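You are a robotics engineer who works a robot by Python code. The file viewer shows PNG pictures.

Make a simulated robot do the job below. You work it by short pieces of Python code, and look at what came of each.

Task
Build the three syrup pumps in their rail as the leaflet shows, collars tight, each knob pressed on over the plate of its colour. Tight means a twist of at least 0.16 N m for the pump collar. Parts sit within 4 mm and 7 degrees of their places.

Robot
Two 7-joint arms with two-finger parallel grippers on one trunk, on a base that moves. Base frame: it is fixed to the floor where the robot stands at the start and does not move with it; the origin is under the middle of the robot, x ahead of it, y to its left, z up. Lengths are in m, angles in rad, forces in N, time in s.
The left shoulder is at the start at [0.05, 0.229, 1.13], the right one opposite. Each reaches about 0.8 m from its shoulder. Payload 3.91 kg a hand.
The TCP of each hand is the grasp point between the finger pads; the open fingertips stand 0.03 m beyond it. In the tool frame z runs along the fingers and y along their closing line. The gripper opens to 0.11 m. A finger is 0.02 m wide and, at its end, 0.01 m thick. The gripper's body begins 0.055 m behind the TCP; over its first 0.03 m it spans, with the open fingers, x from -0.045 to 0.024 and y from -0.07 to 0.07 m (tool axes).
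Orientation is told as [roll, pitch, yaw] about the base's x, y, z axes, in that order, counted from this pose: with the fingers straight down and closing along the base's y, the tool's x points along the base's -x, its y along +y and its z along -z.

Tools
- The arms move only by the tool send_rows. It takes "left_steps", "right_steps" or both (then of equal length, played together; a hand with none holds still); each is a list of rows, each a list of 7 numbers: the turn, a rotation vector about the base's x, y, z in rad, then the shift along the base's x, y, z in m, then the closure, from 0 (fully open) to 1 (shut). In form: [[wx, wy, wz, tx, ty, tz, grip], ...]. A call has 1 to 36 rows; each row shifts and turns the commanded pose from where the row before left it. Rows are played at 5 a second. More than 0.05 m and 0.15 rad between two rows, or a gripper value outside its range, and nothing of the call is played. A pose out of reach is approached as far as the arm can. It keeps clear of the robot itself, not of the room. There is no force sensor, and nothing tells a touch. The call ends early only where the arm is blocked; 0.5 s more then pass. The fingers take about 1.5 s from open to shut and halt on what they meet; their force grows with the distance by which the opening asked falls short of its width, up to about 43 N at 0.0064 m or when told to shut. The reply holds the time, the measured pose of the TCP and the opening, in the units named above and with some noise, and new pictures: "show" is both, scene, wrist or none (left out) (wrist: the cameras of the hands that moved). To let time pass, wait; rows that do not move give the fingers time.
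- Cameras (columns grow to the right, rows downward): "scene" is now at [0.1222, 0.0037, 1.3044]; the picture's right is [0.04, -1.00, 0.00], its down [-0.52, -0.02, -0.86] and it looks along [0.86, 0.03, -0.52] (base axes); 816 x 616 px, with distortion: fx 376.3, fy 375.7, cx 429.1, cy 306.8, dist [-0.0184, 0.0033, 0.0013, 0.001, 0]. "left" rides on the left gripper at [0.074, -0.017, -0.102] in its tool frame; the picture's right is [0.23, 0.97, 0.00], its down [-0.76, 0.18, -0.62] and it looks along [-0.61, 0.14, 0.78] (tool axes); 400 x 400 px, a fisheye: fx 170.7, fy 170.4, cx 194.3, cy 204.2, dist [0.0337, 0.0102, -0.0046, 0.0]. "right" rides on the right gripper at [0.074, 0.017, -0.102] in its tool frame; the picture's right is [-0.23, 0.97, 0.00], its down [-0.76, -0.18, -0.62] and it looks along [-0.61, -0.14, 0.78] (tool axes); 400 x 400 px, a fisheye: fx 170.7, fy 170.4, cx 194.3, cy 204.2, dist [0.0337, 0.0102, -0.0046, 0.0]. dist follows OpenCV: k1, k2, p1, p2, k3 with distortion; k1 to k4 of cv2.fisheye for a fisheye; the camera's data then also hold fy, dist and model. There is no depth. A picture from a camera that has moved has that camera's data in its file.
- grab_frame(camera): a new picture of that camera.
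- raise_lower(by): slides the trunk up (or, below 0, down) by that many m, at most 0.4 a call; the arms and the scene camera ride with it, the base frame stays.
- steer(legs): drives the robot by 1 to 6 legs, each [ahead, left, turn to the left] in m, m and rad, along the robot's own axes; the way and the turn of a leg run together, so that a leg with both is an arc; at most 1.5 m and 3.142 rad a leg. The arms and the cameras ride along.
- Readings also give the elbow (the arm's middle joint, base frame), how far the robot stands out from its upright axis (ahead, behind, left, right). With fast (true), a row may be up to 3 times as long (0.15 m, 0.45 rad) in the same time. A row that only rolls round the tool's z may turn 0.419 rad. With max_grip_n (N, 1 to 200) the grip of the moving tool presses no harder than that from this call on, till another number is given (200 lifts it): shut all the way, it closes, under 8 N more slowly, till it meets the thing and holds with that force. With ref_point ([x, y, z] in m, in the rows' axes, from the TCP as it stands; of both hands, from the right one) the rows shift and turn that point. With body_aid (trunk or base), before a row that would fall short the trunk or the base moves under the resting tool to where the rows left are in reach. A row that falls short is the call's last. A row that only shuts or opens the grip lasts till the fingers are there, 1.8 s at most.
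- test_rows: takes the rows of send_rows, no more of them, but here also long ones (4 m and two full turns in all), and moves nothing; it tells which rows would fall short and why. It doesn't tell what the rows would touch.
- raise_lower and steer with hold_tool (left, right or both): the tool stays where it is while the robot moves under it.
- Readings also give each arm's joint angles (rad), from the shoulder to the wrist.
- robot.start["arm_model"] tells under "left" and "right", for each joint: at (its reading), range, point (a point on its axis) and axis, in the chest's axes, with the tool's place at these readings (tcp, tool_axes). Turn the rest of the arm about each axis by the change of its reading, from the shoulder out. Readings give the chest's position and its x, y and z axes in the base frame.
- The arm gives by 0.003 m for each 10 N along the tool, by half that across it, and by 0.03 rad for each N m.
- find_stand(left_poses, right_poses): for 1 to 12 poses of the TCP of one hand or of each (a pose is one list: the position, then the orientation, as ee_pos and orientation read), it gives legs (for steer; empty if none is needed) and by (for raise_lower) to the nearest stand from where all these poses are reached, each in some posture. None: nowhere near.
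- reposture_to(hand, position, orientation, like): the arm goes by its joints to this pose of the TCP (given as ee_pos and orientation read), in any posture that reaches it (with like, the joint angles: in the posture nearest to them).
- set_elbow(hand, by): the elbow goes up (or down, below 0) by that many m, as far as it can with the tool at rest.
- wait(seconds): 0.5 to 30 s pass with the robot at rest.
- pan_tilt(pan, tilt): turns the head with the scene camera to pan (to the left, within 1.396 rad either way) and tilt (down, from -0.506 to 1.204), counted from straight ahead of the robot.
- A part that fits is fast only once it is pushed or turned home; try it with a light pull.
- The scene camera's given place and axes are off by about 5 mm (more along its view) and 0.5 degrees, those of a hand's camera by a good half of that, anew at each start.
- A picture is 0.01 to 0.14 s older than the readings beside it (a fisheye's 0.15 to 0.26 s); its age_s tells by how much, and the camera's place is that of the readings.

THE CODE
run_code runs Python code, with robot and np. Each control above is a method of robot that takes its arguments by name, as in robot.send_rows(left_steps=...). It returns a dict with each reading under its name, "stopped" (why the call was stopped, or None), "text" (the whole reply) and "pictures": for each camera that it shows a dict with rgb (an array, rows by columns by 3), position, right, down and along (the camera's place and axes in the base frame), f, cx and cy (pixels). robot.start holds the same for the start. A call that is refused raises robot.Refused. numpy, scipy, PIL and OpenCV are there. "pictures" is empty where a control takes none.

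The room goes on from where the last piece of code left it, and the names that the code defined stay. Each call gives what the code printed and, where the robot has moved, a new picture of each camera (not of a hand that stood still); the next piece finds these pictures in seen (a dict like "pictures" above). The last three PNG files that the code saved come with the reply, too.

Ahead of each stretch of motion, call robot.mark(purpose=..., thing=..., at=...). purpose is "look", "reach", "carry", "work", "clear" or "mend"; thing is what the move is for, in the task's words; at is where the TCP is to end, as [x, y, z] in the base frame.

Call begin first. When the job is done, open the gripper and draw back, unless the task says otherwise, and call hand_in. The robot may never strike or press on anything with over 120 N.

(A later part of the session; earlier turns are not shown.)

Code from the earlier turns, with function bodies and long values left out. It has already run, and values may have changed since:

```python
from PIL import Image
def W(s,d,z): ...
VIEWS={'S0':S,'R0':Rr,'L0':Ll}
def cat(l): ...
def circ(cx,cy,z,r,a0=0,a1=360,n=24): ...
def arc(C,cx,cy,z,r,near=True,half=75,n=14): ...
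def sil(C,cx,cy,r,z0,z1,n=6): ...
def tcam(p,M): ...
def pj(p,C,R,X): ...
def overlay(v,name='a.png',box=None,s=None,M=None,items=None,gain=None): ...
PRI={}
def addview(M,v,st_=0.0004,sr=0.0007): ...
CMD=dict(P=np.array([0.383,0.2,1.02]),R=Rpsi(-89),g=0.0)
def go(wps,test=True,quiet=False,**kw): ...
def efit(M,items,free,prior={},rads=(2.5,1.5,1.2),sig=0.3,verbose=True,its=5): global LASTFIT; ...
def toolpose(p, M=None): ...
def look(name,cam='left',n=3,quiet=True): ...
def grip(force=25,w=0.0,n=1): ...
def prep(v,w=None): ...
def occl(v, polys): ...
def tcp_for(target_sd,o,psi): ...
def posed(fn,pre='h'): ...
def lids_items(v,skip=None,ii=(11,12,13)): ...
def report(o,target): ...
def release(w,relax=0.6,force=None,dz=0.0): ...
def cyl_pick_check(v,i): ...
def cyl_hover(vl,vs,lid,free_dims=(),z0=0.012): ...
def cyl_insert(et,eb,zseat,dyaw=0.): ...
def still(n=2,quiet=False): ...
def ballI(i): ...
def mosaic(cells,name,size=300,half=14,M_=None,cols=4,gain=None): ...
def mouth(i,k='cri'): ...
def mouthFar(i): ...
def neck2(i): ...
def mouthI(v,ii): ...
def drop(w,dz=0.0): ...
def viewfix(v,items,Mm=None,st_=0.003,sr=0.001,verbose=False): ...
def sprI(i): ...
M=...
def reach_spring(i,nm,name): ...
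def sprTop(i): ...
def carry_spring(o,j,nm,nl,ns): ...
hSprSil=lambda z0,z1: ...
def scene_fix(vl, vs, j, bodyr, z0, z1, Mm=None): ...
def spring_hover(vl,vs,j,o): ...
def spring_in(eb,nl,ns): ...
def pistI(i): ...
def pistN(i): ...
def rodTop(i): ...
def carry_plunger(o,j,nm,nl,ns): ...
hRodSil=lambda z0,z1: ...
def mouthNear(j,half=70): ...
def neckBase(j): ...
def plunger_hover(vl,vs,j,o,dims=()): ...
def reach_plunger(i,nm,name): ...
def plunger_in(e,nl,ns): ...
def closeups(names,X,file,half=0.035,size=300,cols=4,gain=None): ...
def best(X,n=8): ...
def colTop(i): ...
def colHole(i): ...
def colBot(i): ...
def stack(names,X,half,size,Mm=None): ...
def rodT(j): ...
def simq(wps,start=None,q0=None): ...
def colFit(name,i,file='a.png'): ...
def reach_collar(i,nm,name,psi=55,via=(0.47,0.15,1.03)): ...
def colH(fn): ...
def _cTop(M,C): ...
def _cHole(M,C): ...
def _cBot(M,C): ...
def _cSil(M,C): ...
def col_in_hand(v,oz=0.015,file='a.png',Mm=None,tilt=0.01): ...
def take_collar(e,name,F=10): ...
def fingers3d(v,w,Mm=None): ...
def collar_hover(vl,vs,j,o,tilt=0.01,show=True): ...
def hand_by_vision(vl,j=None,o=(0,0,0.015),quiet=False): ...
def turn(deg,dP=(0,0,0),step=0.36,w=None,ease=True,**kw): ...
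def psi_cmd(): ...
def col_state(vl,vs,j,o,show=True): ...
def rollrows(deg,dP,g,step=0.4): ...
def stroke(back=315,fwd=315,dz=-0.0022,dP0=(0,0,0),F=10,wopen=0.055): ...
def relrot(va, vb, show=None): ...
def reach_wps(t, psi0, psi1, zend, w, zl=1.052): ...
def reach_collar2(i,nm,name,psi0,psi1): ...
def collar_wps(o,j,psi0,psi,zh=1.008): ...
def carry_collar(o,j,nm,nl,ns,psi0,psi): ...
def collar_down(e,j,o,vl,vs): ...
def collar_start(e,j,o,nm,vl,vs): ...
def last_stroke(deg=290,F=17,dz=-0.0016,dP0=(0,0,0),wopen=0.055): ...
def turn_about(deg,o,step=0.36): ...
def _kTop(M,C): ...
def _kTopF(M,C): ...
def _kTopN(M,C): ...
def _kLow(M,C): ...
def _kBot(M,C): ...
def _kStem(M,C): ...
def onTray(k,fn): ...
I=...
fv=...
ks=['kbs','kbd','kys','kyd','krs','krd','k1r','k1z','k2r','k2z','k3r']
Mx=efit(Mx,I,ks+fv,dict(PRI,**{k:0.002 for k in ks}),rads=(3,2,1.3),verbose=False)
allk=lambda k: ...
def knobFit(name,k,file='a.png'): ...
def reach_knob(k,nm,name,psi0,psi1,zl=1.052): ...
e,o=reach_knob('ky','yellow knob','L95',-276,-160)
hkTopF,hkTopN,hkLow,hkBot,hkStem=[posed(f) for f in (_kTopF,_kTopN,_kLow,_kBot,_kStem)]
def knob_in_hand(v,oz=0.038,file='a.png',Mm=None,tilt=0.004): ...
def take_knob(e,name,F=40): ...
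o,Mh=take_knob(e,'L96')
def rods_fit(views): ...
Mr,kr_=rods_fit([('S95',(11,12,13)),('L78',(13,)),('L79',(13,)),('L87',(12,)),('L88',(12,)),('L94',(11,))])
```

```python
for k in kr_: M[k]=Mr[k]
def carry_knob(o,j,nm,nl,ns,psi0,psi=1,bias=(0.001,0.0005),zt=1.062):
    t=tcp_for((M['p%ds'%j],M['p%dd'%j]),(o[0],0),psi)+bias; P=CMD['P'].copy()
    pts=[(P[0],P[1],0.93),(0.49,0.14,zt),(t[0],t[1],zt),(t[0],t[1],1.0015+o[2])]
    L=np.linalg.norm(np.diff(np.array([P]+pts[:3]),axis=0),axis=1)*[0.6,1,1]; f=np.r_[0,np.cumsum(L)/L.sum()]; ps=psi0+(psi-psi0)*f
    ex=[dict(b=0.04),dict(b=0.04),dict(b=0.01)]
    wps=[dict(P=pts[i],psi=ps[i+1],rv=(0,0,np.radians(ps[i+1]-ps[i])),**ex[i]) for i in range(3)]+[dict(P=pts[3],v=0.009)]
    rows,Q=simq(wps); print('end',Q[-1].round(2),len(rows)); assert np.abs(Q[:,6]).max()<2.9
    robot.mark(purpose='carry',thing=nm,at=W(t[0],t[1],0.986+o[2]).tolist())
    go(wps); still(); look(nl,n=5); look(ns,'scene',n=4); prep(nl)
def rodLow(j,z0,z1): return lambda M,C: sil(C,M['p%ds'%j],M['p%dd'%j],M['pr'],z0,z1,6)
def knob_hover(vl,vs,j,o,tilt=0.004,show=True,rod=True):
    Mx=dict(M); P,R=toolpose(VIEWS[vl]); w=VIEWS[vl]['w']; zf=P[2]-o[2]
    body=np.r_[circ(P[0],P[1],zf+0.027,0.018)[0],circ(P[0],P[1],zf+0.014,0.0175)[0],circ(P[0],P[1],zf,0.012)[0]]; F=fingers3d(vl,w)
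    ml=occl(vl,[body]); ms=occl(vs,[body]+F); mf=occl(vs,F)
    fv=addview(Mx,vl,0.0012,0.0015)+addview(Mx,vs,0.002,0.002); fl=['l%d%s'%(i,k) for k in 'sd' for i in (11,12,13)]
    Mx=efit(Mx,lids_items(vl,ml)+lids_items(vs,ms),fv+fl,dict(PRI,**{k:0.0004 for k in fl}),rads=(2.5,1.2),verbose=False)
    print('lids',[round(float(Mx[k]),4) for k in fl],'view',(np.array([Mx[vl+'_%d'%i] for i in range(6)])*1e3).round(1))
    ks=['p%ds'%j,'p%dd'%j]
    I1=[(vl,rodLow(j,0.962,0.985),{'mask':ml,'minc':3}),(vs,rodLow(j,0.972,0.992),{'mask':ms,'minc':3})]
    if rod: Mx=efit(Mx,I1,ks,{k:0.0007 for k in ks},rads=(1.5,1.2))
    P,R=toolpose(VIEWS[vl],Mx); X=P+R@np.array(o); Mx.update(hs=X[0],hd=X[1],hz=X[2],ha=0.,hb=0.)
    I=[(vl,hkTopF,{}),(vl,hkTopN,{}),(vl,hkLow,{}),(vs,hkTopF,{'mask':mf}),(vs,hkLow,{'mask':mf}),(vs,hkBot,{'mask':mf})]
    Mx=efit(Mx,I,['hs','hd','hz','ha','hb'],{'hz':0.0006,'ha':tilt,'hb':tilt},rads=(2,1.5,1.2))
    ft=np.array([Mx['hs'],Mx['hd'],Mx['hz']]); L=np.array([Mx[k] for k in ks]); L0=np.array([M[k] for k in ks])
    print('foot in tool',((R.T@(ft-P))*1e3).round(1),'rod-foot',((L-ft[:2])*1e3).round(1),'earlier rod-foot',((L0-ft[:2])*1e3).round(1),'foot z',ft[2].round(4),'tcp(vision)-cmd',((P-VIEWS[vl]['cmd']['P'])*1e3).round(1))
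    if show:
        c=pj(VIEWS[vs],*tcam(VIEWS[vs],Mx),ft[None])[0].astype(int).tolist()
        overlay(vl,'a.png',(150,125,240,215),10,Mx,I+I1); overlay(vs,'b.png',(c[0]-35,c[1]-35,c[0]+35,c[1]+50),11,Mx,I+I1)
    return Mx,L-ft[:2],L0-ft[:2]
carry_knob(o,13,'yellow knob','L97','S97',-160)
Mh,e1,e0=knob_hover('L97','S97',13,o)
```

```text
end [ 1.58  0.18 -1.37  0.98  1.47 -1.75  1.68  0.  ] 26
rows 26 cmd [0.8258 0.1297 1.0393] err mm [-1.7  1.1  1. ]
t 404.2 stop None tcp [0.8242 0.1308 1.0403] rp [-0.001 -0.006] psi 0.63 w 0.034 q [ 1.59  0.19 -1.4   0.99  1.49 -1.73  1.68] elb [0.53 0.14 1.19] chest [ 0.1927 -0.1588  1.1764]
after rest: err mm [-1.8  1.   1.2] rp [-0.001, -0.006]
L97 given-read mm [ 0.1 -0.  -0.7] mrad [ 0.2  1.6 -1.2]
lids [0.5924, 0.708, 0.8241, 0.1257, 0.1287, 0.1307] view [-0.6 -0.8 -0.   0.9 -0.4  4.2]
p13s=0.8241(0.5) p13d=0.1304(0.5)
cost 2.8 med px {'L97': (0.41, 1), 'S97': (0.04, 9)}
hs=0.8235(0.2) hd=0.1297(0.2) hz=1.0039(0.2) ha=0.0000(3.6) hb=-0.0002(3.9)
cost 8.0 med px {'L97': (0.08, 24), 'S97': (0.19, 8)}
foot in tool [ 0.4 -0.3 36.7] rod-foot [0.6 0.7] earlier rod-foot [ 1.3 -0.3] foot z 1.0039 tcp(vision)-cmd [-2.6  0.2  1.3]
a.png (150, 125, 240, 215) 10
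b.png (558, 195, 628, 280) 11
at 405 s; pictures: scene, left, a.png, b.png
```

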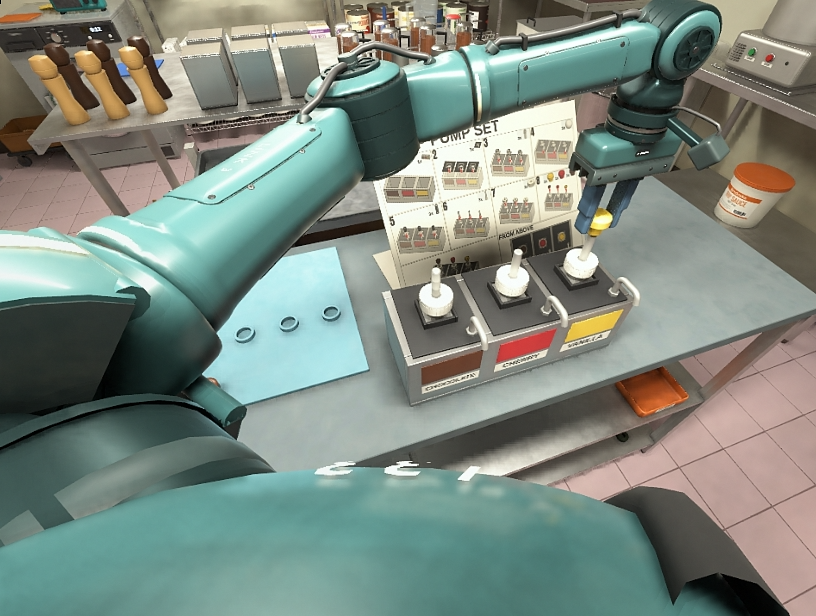

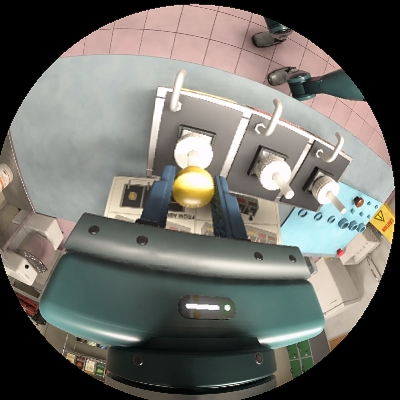

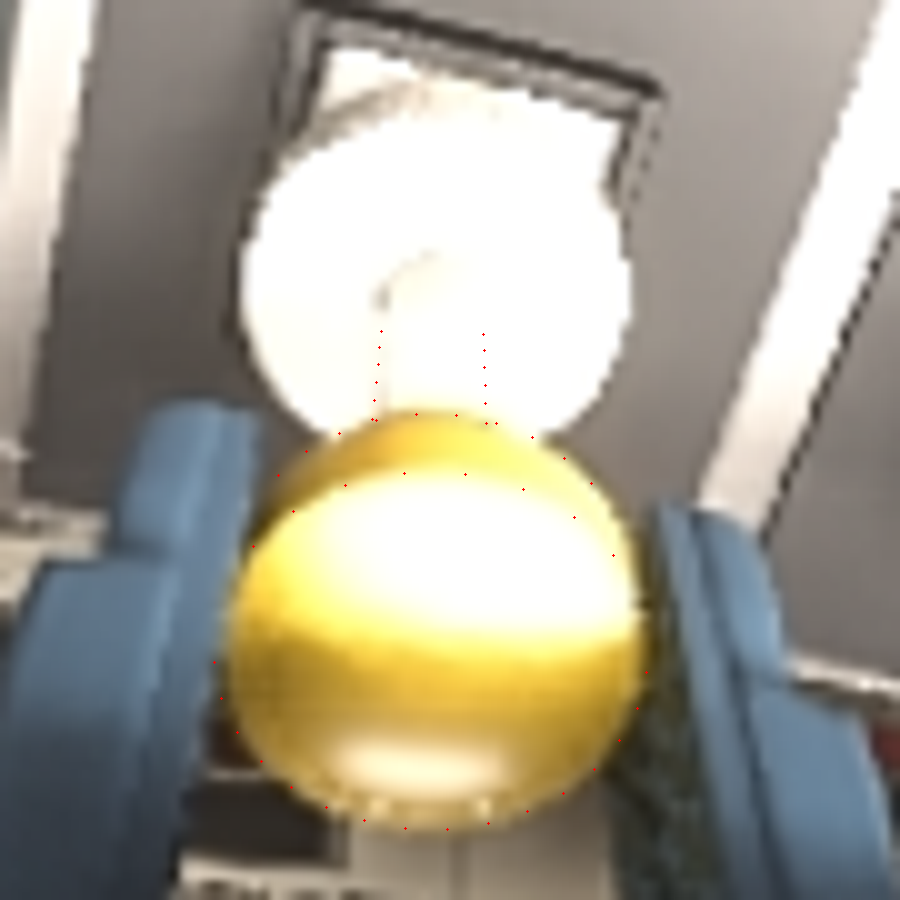

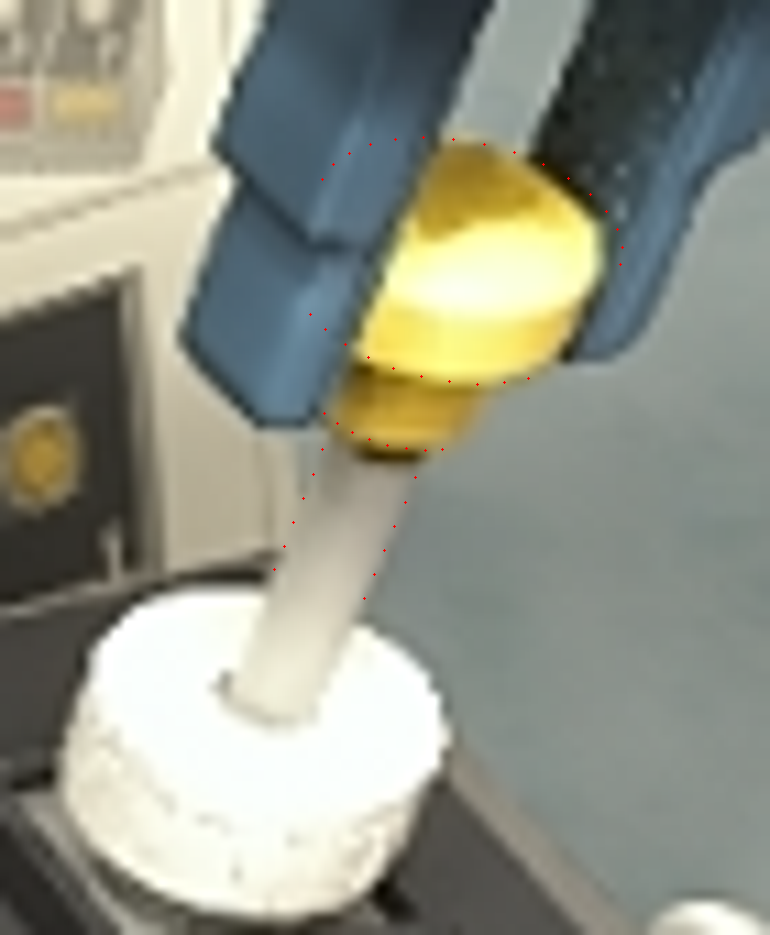

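```python
def knob_state(vl,vs,j,o,show=True):
    look(vl,n=5); look(vs,'scene',n=4); prep(vl); return knob_hover(vl,vs,j,o,show=show,rod=False)
o=np.array([0.0,0,0.0373])
Pn=CMD['P']+[0.001,0.0001,0]
go([dict(P=Pn+[0,0,-0.002],v=0.003,b=0.001),dict(P=Pn+[0,0,-0.013],v=0.003)]); still(1)
Mh,e1,e0=knob_state('L98','S98',13,o)
```

```text
rows 5 cmd [0.8268 0.1298 1.0263] err mm [0.  0.6 1.9]
t 405.9 stop None tcp [0.8268 0.1304 1.0282] rp [-0.001 -0.004] psi 0.63 w 0.034 q [ 1.57  0.18 -1.41  0.99  1.48 -1.71  1.68] elb [0.53 0.14 1.18] chest [ 0.1926 -0.1588  1.1764]
after rest: err mm [0.  0.6 1.9] rp [-0.001, -0.004]
L98 given-read mm [ 0.6  1.9 -0.9] mrad [-0.  -0.3  0.6]
lids [0.5924, 0.7081, 0.8241, 0.1256, 0.1288, 0.1307] view [-1.7 -0.5 -0.3  0.6  0.1  4.4]
hs=0.8252(0.2) hd=0.1295(0.2) hz=0.9916(0.2) ha=-0.0010(3.6) hb=-0.0004(3.9)
cost 11.3 med px {'L98': (0.14, 24), 'S98': (0.29, 9)}
foot in tool [ 0.6 -0.3 36.3] rod-foot [-0.4 -0. ] earlier rod-foot [-0.4 -0. ] foot z 0.9916 tcp(vision)-cmd [-2.   0.1  1.7]
a.png (150, 125, 240, 215) 10
b.png (556, 202, 626, 287) 11
at 406 s; pictures: scene, left, a.png, b.png
```

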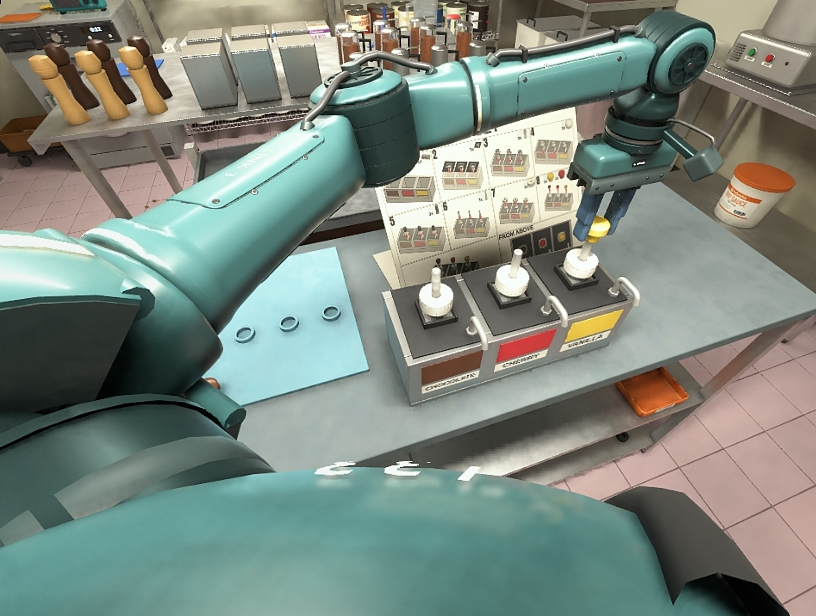

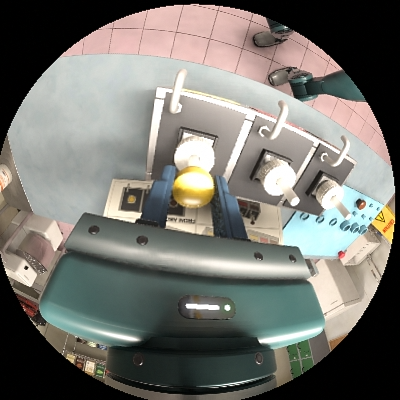

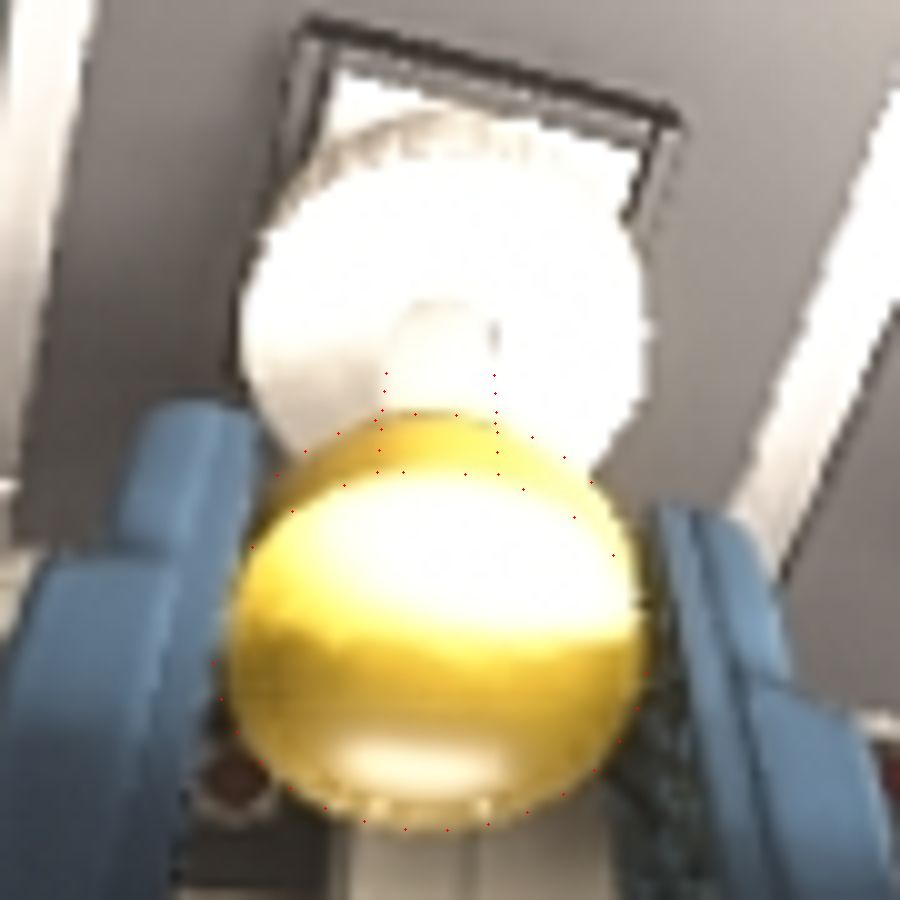

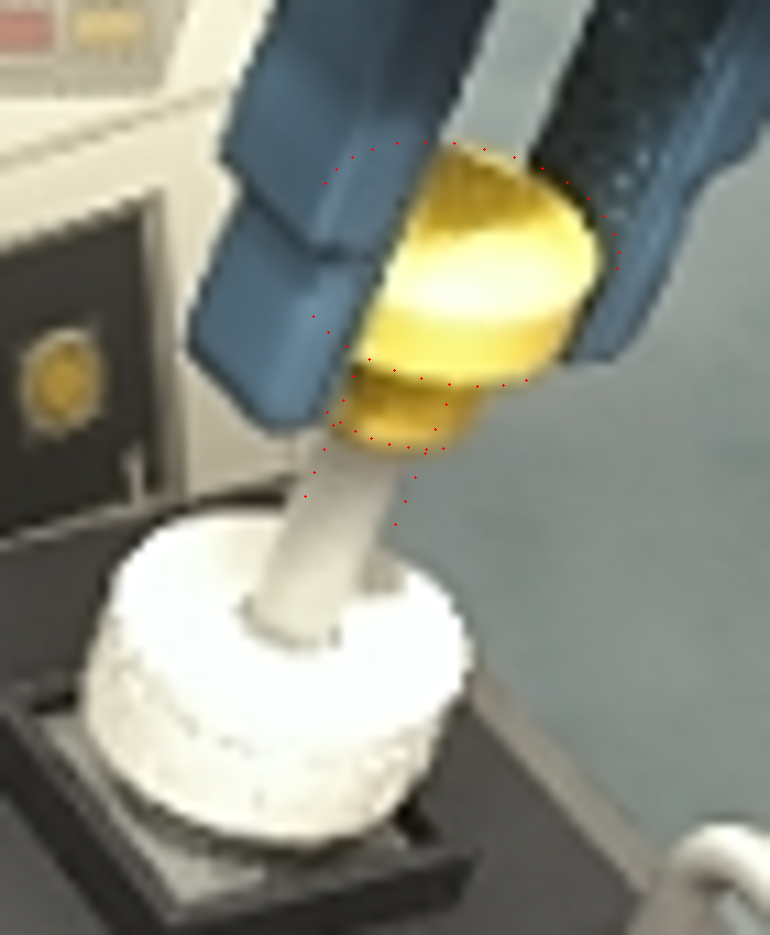

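```python
robot.mark(purpose='work',thing='yellow knob',at=W(CMD['P'][0],CMD['P'][1],1.02).tolist())
o=np.array([0.0004,-0.0003,0.0368])
go([dict(P=CMD['P']+[-0.0003,0,-0.008],v=0.003)]); still(1)
Mh,e1,e0=knob_state('L99','S99',13,o)
```

```text
rows 3 cmd [0.8265 0.1298 1.0183] err mm [ 0.  -1.3  5.9]
t 407.2 stop None tcp [0.8265 0.1285 1.0242] rp [0.001 0.   ] psi 0.58 w 0.034 q [ 1.56  0.19 -1.4   0.99  1.47 -1.7   1.68] elb [0.53 0.14 1.18] chest [ 0.1911 -0.1598  1.1773]
after rest: err mm [ 0.  -1.3  5.9] rp [0.001, 0.0]
L99 given-read mm [-0.5  2.7 -0. ] mrad [ 2.9 -0.1 -0.6]
lids [0.5924, 0.7081, 0.8241, 0.1258, 0.1287, 0.1305] view [-2.   0.7 -1.2  0.9 -0.8  4.7]
hs=0.8246(0.2) hd=0.1286(0.2) hz=0.9869(0.3) ha=-0.0026(3.6) hb=-0.0007(3.9)
cost 15.9 med px {'L99': (0.24, 24), 'S99': (0.45, 9)}
foot in tool [ 0.6 -0.4 36.1] rod-foot [0.2 0.8] earlier rod-foot [0.2 0.8] foot z 0.9869 tcp(vision)-cmd [-2.3 -0.6  4.8]
a.png (150, 125, 240, 215) 10
b.png (555, 205, 625, 290) 11
at 408 s; pictures: scene, left, a.png, b.png
```

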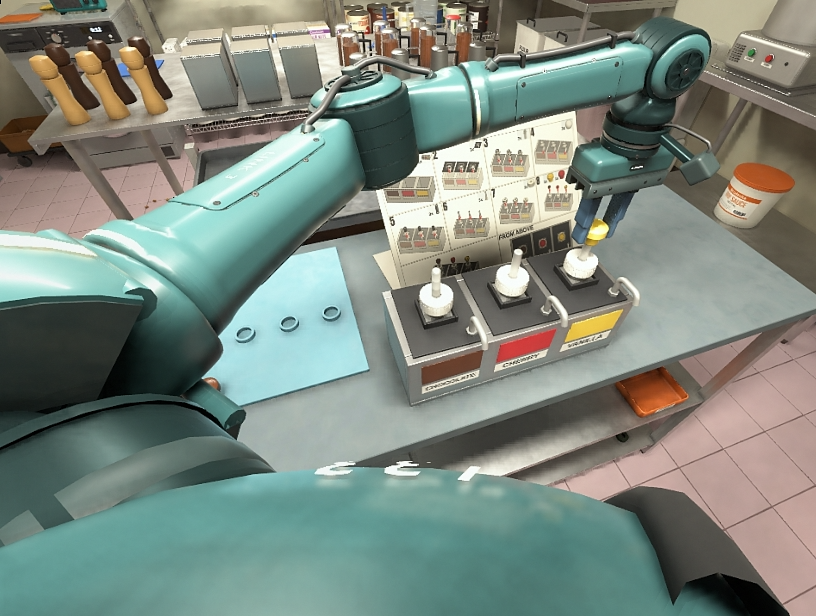

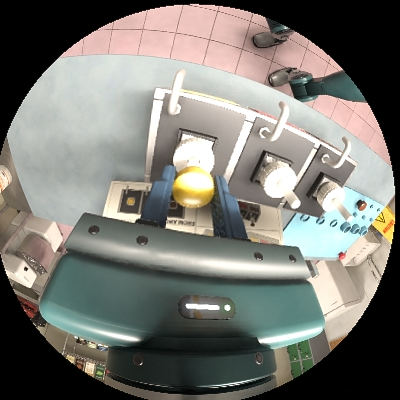

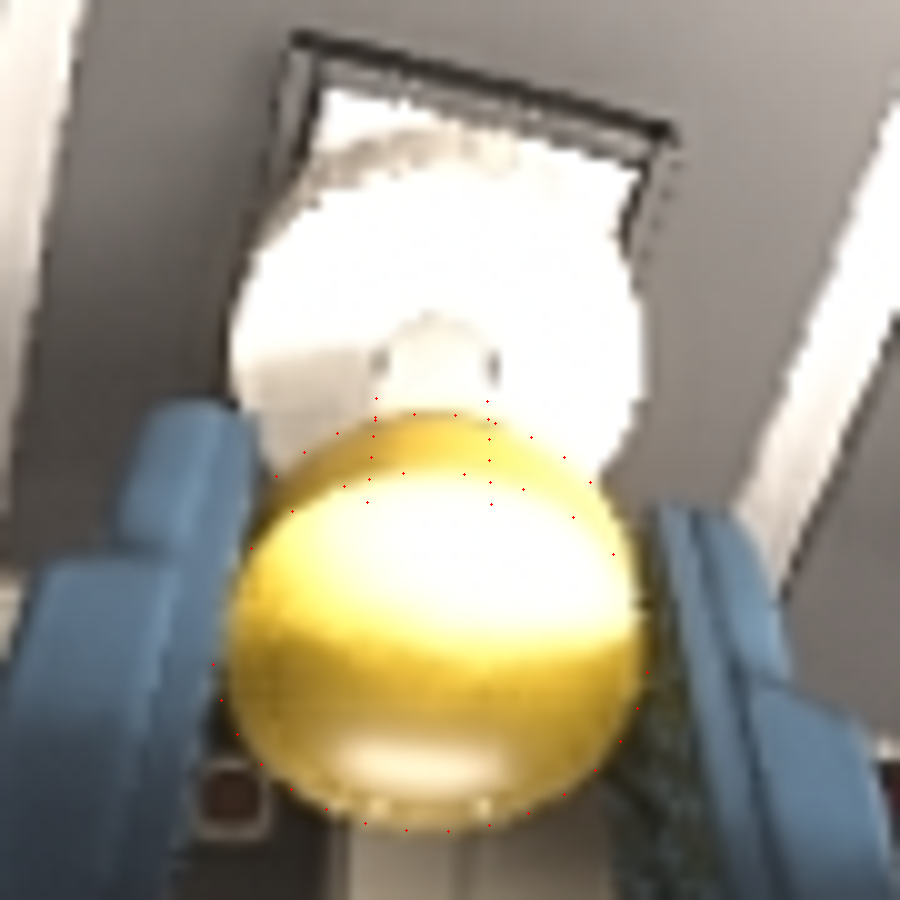

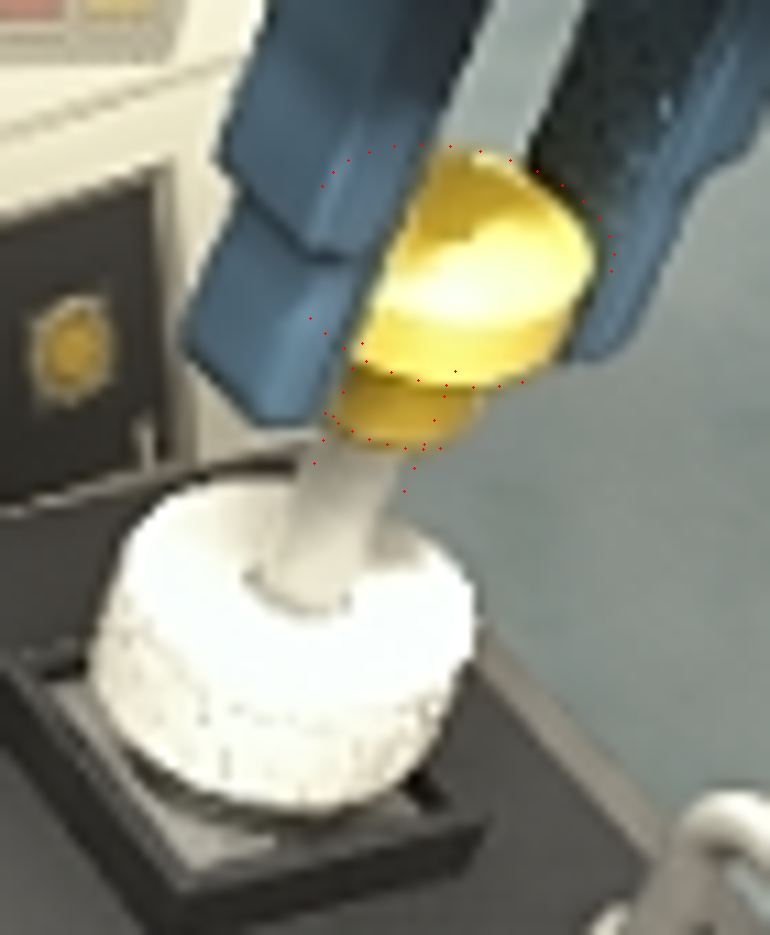

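```python
go([dict(P=CMD['P']+[0,0,-0.0075],v=0.003)]); still(1)
Mh,e1,e0=knob_state('L100','S100',13,o); relrot('L99','L100')
```

```text
rows 3 cmd [0.8265 0.1298 1.0108] err mm [-1.2 -1.1 13.4]
t 408.3 stop None tcp [0.8253 0.1287 1.0242] rp [-0.006 -0.002] psi 0.46 w 0.034 q [ 1.56  0.19 -1.4   1.    1.47 -1.7   1.68] elb [0.53 0.14 1.18] chest [ 0.1899 -0.1594  1.1769]
after rest: err mm [-1.2 -0.9 13.4] rp [-0.007, -0.002]
L100 given-read mm [-0.1  0.8 -0. ] mrad [-3.6  0.4 -2. ]
lids [0.5924, 0.708, 0.8242, 0.1259, 0.1287, 0.1305] view [-1.4 -0.3 -0.3  1.  -0.7  4.9]
hs=0.8238(0.2) hd=0.1283(0.2) hz=0.9873(0.3) ha=-0.0009(3.6) hb=-0.0007(3.9)
cost 12.1 med px {'L100': (0.16, 25), 'S100': (0.28, 9)}
foot in tool [ 0.4  0.  36.7] rod-foot [1.  1.1] earlier rod-foot [1.  1.1] foot z 0.9873 tcp(vision)-cmd [-2.9 -1.2 13.2]
a.png (150, 125, 240, 215) 10
b.png (555, 205, 625, 290) 11
L99 -> L100 n 88 shift mm [-1.  -0.7 -0.1] turn mrad [ 1.8 -4.4 -0.4] med px 0.05
at 409 s; pictures: scene, a.png, b.png
```

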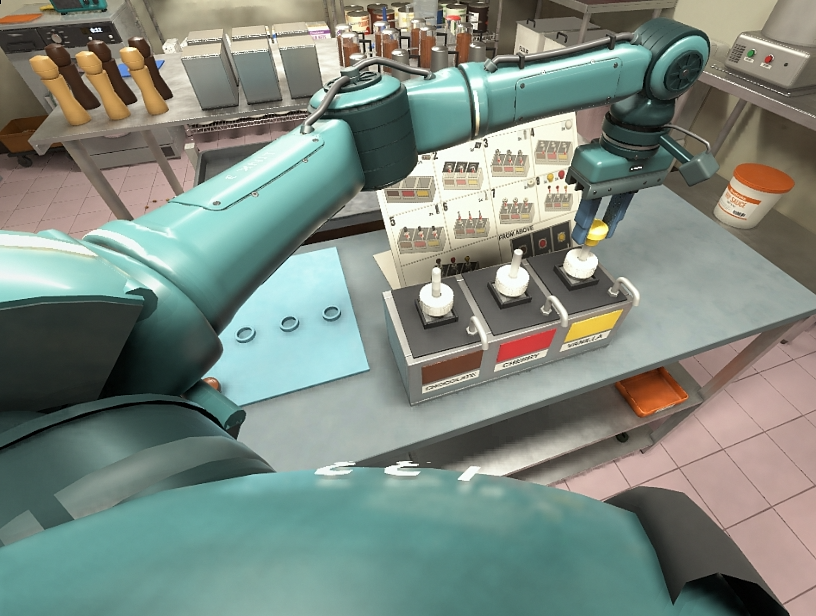

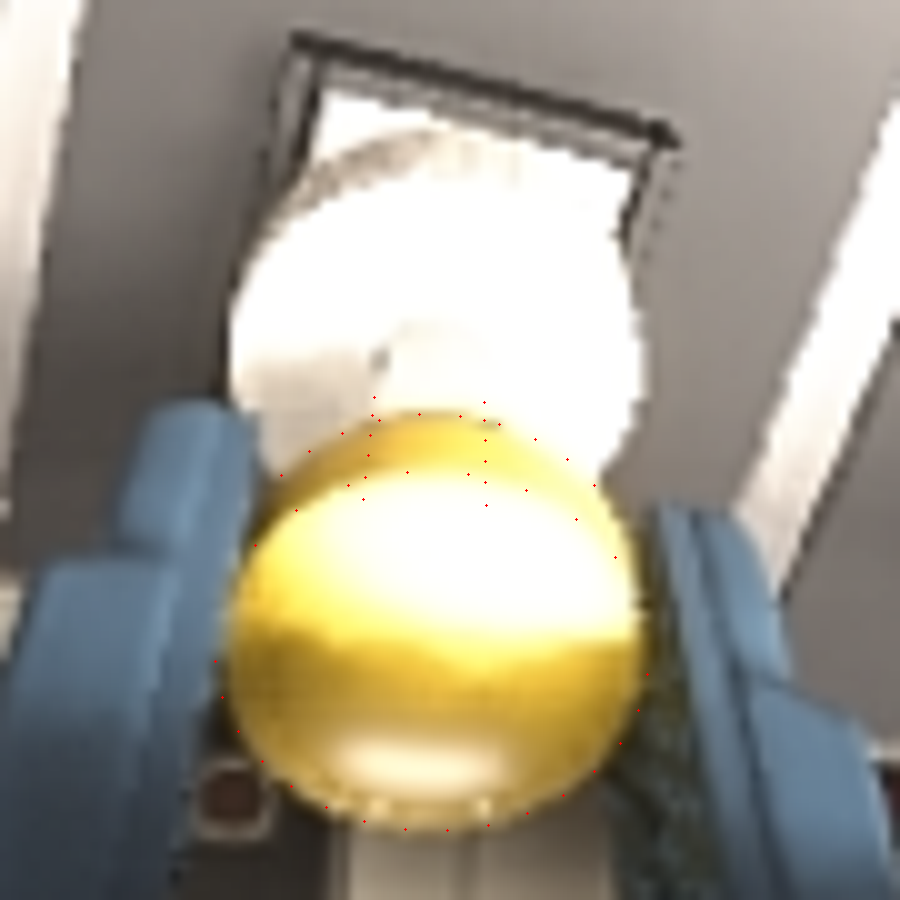

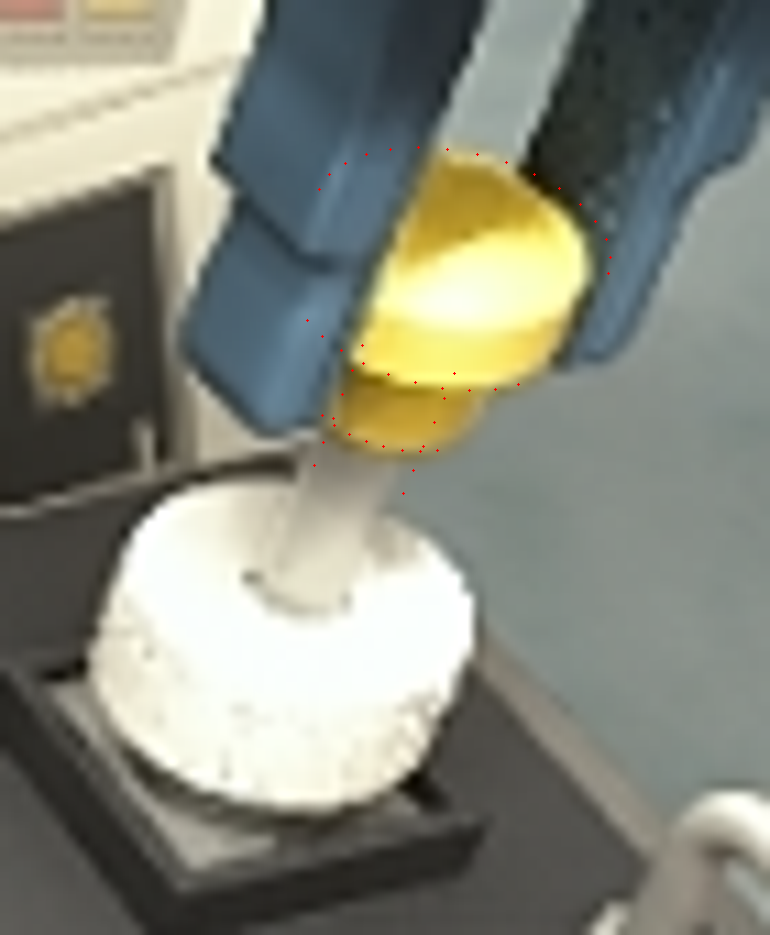

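```python
robot.mark(purpose='work',thing='yellow knob (light pull)',at=W(CMD['P'][0],CMD['P'][1],1.04).tolist())
go([dict(P=(CMD['P'][0],CMD['P'][1],1.0393),v=0.006)]); still(1)
Mh,e1,e0=knob_state('L101','S101',13,o,show=False)
a=np.concatenate([np.array(Image.fromarray(VIEWS[v]['rgb']).crop((555,200,620,292)).resize((585,828),Image.BICUBIC)) for v in ('S97','S101')],1); Image.fromarray(a).save('a.png')
a=np.concatenate([np.array(Image.fromarray(VIEWS[v]['rgb']).crop((160,118,230,212)).resize((560,752),Image.BICUBIC)) for v in ('L97','L101')],1); Image.fromarray(a).save('b.png')
```

```text
rows 5 cmd [0.8265 0.1298 1.0393] err mm [-1.9  0.2  0.9]
t 410.1 stop None tcp [0.8246 0.13   1.0402] rp [ 0.    -0.001] psi 0.63 w 0.034 q [ 1.58  0.19 -1.39  0.99  1.47 -1.73  1.68] elb [0.53 0.14 1.19] chest [ 0.1926 -0.1596  1.1763]
after rest: err mm [-1.9  0.1  1.2] rp [0.0, -0.003]
L101 given-read mm [-0.5  0.4  0.4] mrad [-0.8 -0.5 -0.3]
lids [0.5924, 0.708, 0.8241, 0.1257, 0.1286, 0.1307] view [-0.8 -0.1 -1.1  1.2 -0.9  4.7]
hs=0.8237(0.2) hd=0.1297(0.2) hz=1.0026(0.2) ha=-0.0006(3.6) hb=-0.0005(3.9)
cost 7.9 med px {'L101': (0.08, 24), 'S101': (0.19, 9)}
foot in tool [ 0.3 -0.2 36.8] rod-foot [ 1.1 -0.2] earlier rod-foot [ 1.1 -0.2] foot z 1.0026 tcp(vision)-cmd [-3.  -0.   0.2]
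at 410 s; pictures: scene, left, a.png, b.png
```

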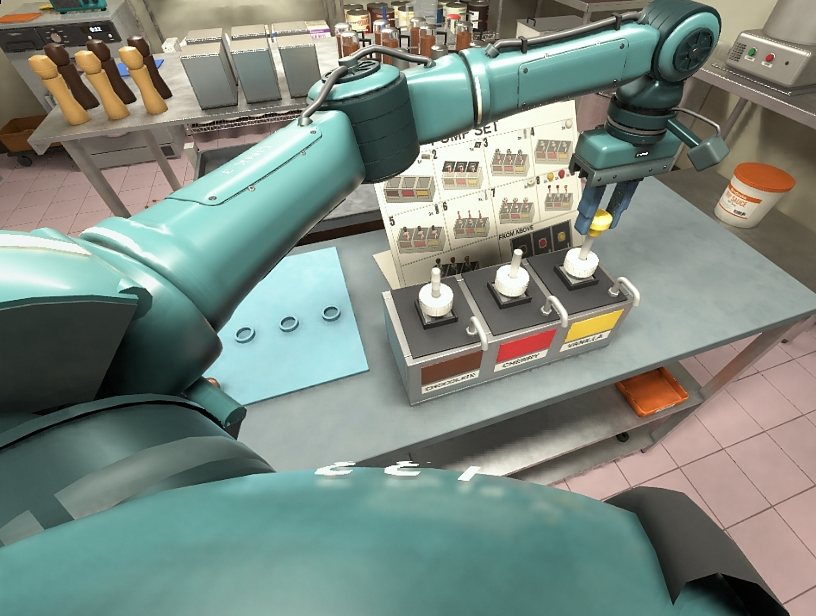

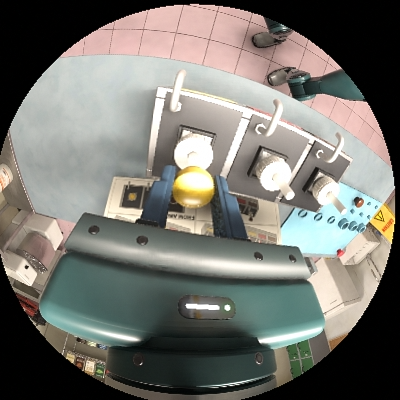

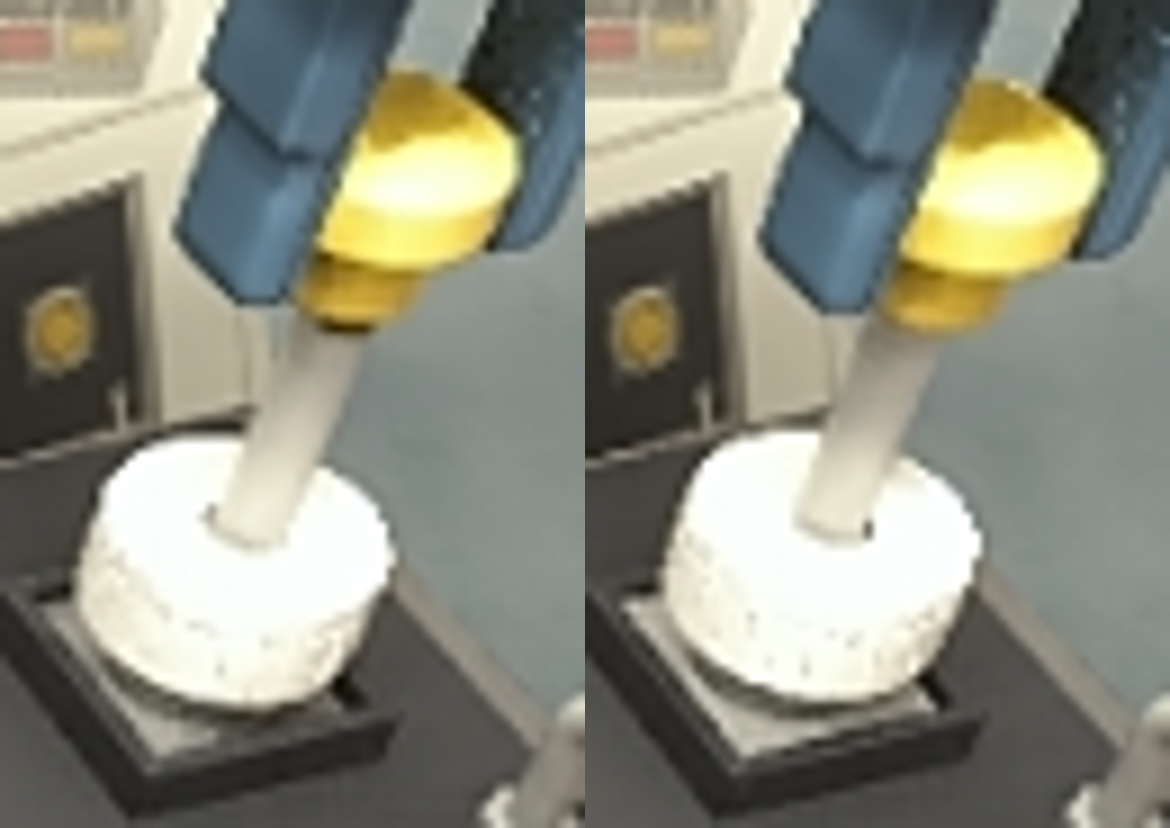

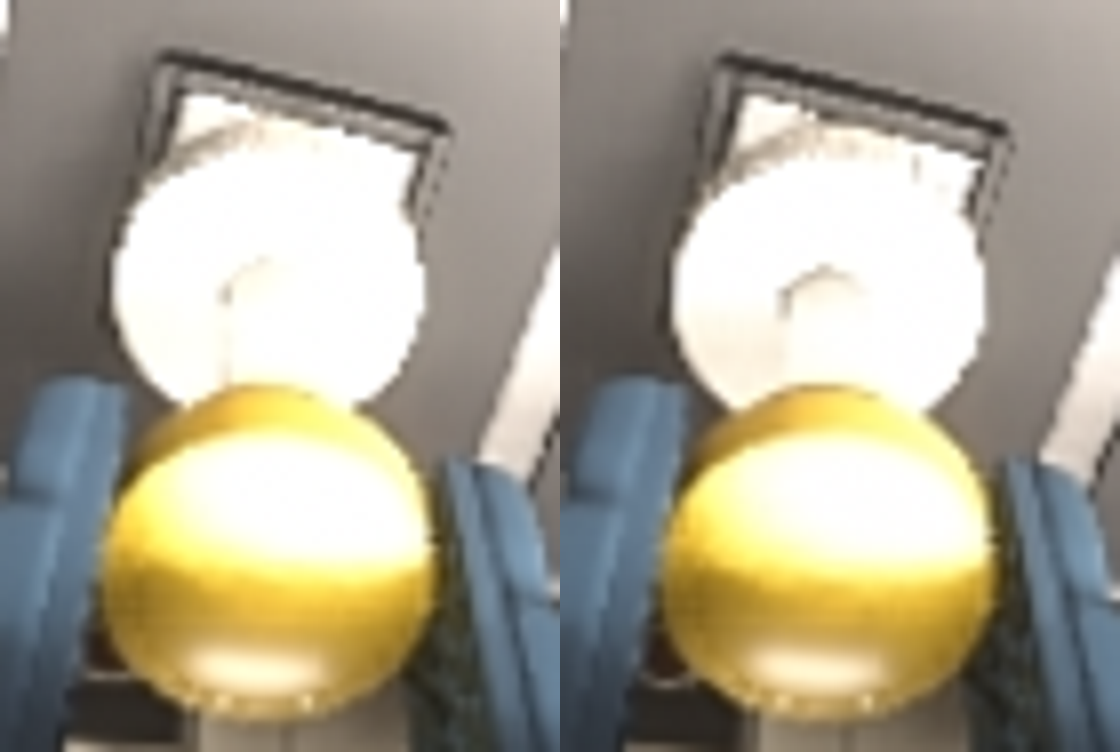

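```python
go([dict(P=(CMD['P'][0]+0.0005,CMD['P'][1],1.0212),v=0.005)])
robot.mark(purpose='clear',thing='yellow knob',at=W(CMD['P'][0],CMD['P'][1],1.07).tolist())
drop(0.05); look('L102',n=5); look('S102','scene',n=4); prep('L102')
Mx,P,R=hand_by_vision('L102'); oo=R.T@(np.array([0.8245,0.1293,0.987])-P)
Mh,e1,e0=knob_hover('L102','S102',13,oo,rod=False)
t=np.array([M['krs'],M['krd']])+[0.0008,0]
rows,Q=simq(reach_wps(t,1,1,0.862,0.05,1.062)); print(len(rows),Q[-1].round(2),robot.test_rows(left_steps=rows)['text'])
```

```text
rows 4 cmd [0.827  0.1298 1.0212] err mm [-1.   1.1  2.6]
t 411.4 stop None tcp [0.826  0.1309 1.0238] rp [ 0.    -0.003] psi 0.63 w 0.034 q [ 1.55  0.19 -1.39  1.    1.46 -1.71  1.68] elb [0.53 0.14 1.18] chest [ 0.1922 -0.1594  1.1765]
t 412.4 stop None tcp [0.8261 0.1311 1.0223] rp [0.001 0.   ] psi 0.75 w 0.05 q [ 1.55  0.19 -1.39  0.99  1.46 -1.71  1.68] elb [0.53 0.14 1.18] chest [ 0.1923 -0.1595  1.1764]
L102 given-read mm [0.7 0.9 0.3] mrad [-0.1 -1.8  1.1]
L102 vision-cmd mm [-2.6  0.8  0.8] mrad [ 1.5  0.8 -2.7] n 85
lids [0.5924, 0.708, 0.8241, 0.1256, 0.1286, 0.1308] view [-1.4 -0.2 -0.3  1.  -0.5  4.2]
hs=0.8249(0.1) hd=0.1305(0.2) hz=0.9867(0.2) ha=0.0001(3.6) hb=0.0011(3.8)
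cost 18.5 med px {'L102': (0.16, 33), 'S102': (0.29, 17)}
foot in tool [ 0.4 -0.5 35.4] rod-foot [-0.1 -1. ] earlier rod-foot [-0.1 -1. ] foot z 0.9867 tcp(vision)-cmd [-2.6  1.1  0.9]
a.png (150, 125, 240, 215) 10
b.png (555, 204, 625, 289) 11
27 [ 1.2   1.54 -2.01  0.57  2.29 -1.16 -0.24  0.  ] every row is in reach
at 412 s; pictures: scene, left, a.png, b.png
```

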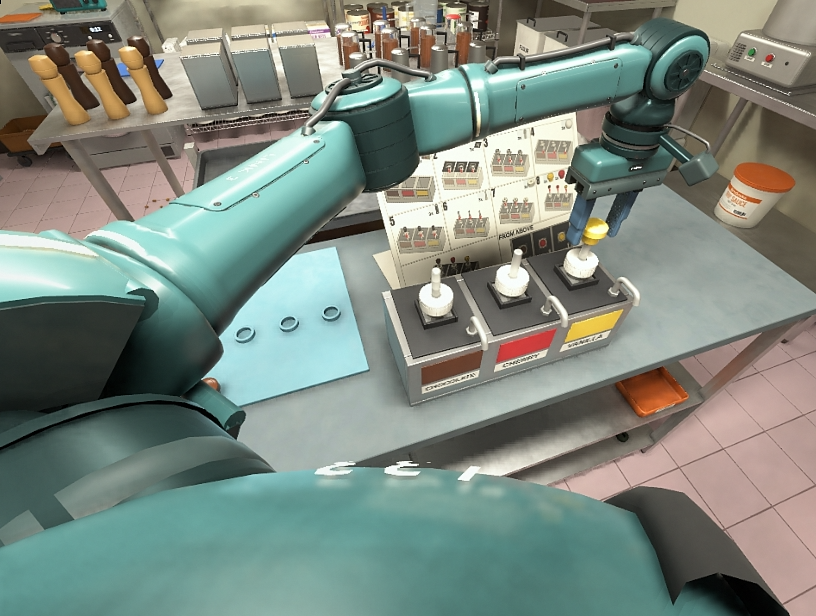

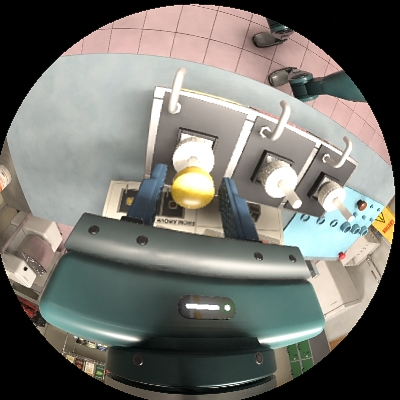

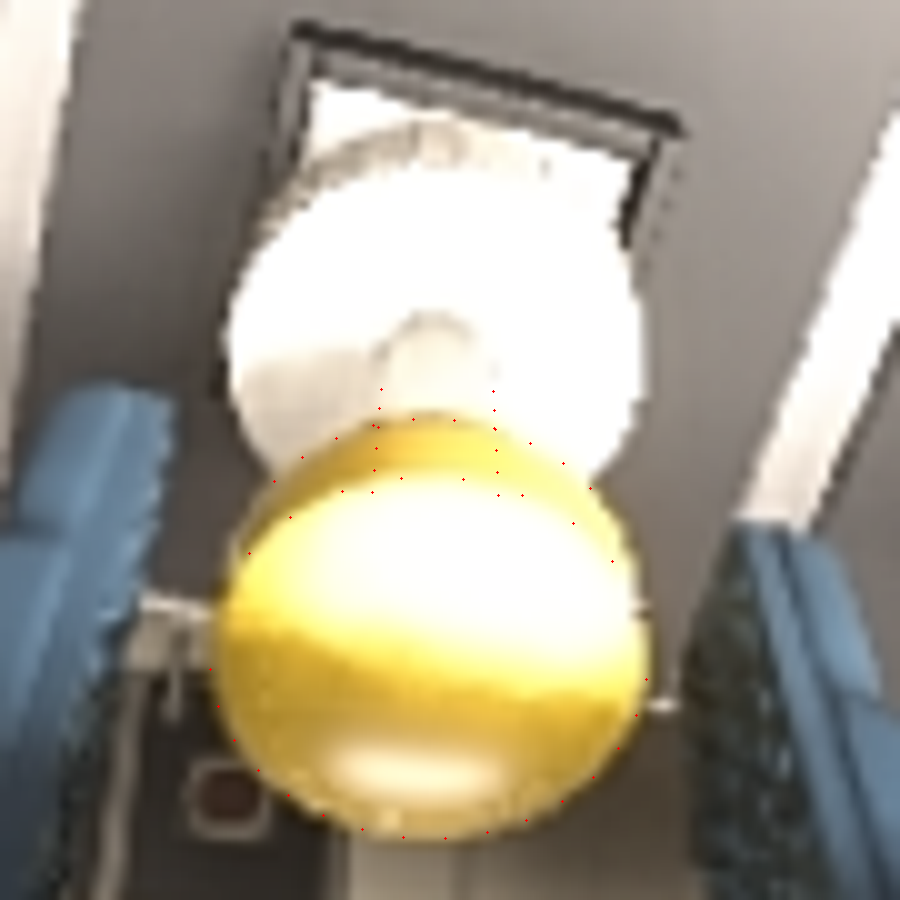

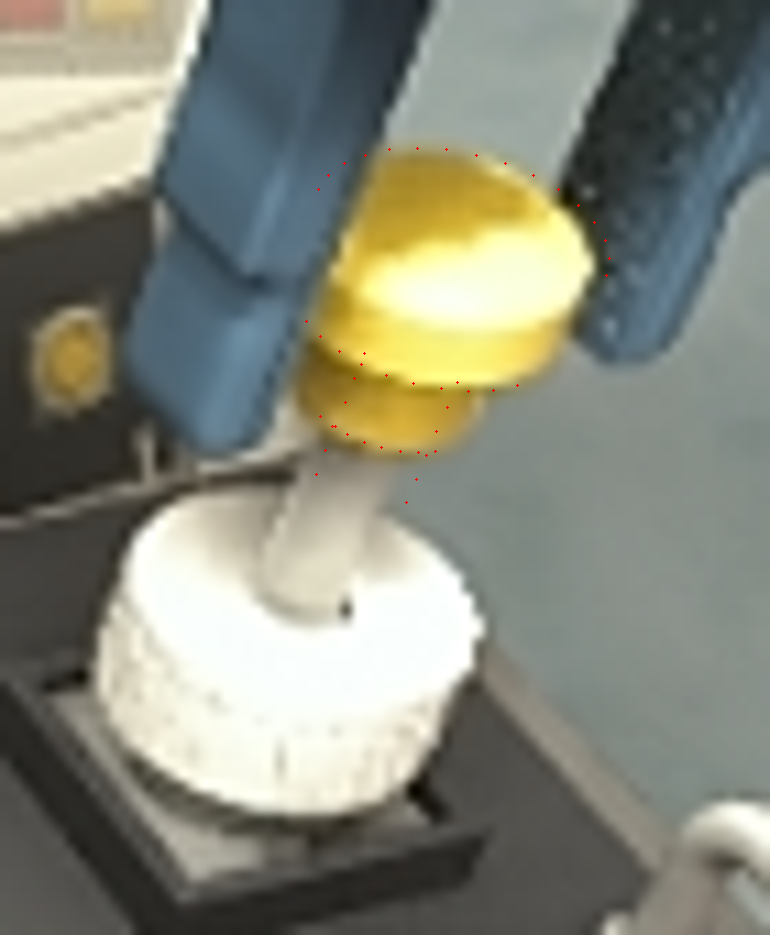

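```python
wps=reach_wps(t,1,1,0.832,0.05,1.066); rows,Q=simq(wps); print(len(rows),Q[-1].round(3),robot.test_rows(left_steps=rows)['text'])
assert 'every row is in reach' in robot.test_rows(left_steps=rows)['text']
e,o=reach_knob('kr','red knob','L103',1,1,1.066)
look('S103','scene',n=6)
```

```text
29 [ 1.025  1.439 -2.093  0.444  2.574 -1.119 -0.339  0.   ] every row is in reach
27 q7 -0.24 1.94 [ 1.2   1.54 -2.01  0.57  2.29 -1.16 -0.24  0.  ]
rows 27 cmd [0.0471 0.4281 0.862 ] err mm [-2.2 -1.3  0.9]
t 418.2 stop None tcp [0.0449 0.4268 0.8629] rp [0. 0.] psi 0.63 w 0.05 q [ 1.2   1.57 -1.95  0.58  2.22 -1.18 -0.23] elb [0.13 0.16 1.16] chest [ 0.1924 -0.1593  1.1697]
after rest: err mm [-2.2 -1.5  1.3] rp [0.001, 0.0]
L103 given-read mm [-0.4  0.6 -0.3] mrad [-0.  -1.4 -0.7]
krs=0.0451(0.1) krd=0.4278(0.1)
cost 3.1 med px {'L103': (0.13, 26)}
krs=0.0451(0.1) krd=0.4280(0.2) kbz=0.7959(0.4)
cost 2.5 med px {'L103': (0.09, 26)}
foot in tool mm [-1.3 -0.3 67.4] foot-tcp [  0.2   1.3 -67.4]
a.png (140, 120, 250, 220) 8
at 419 s; pictures: scene, left, a.png
```

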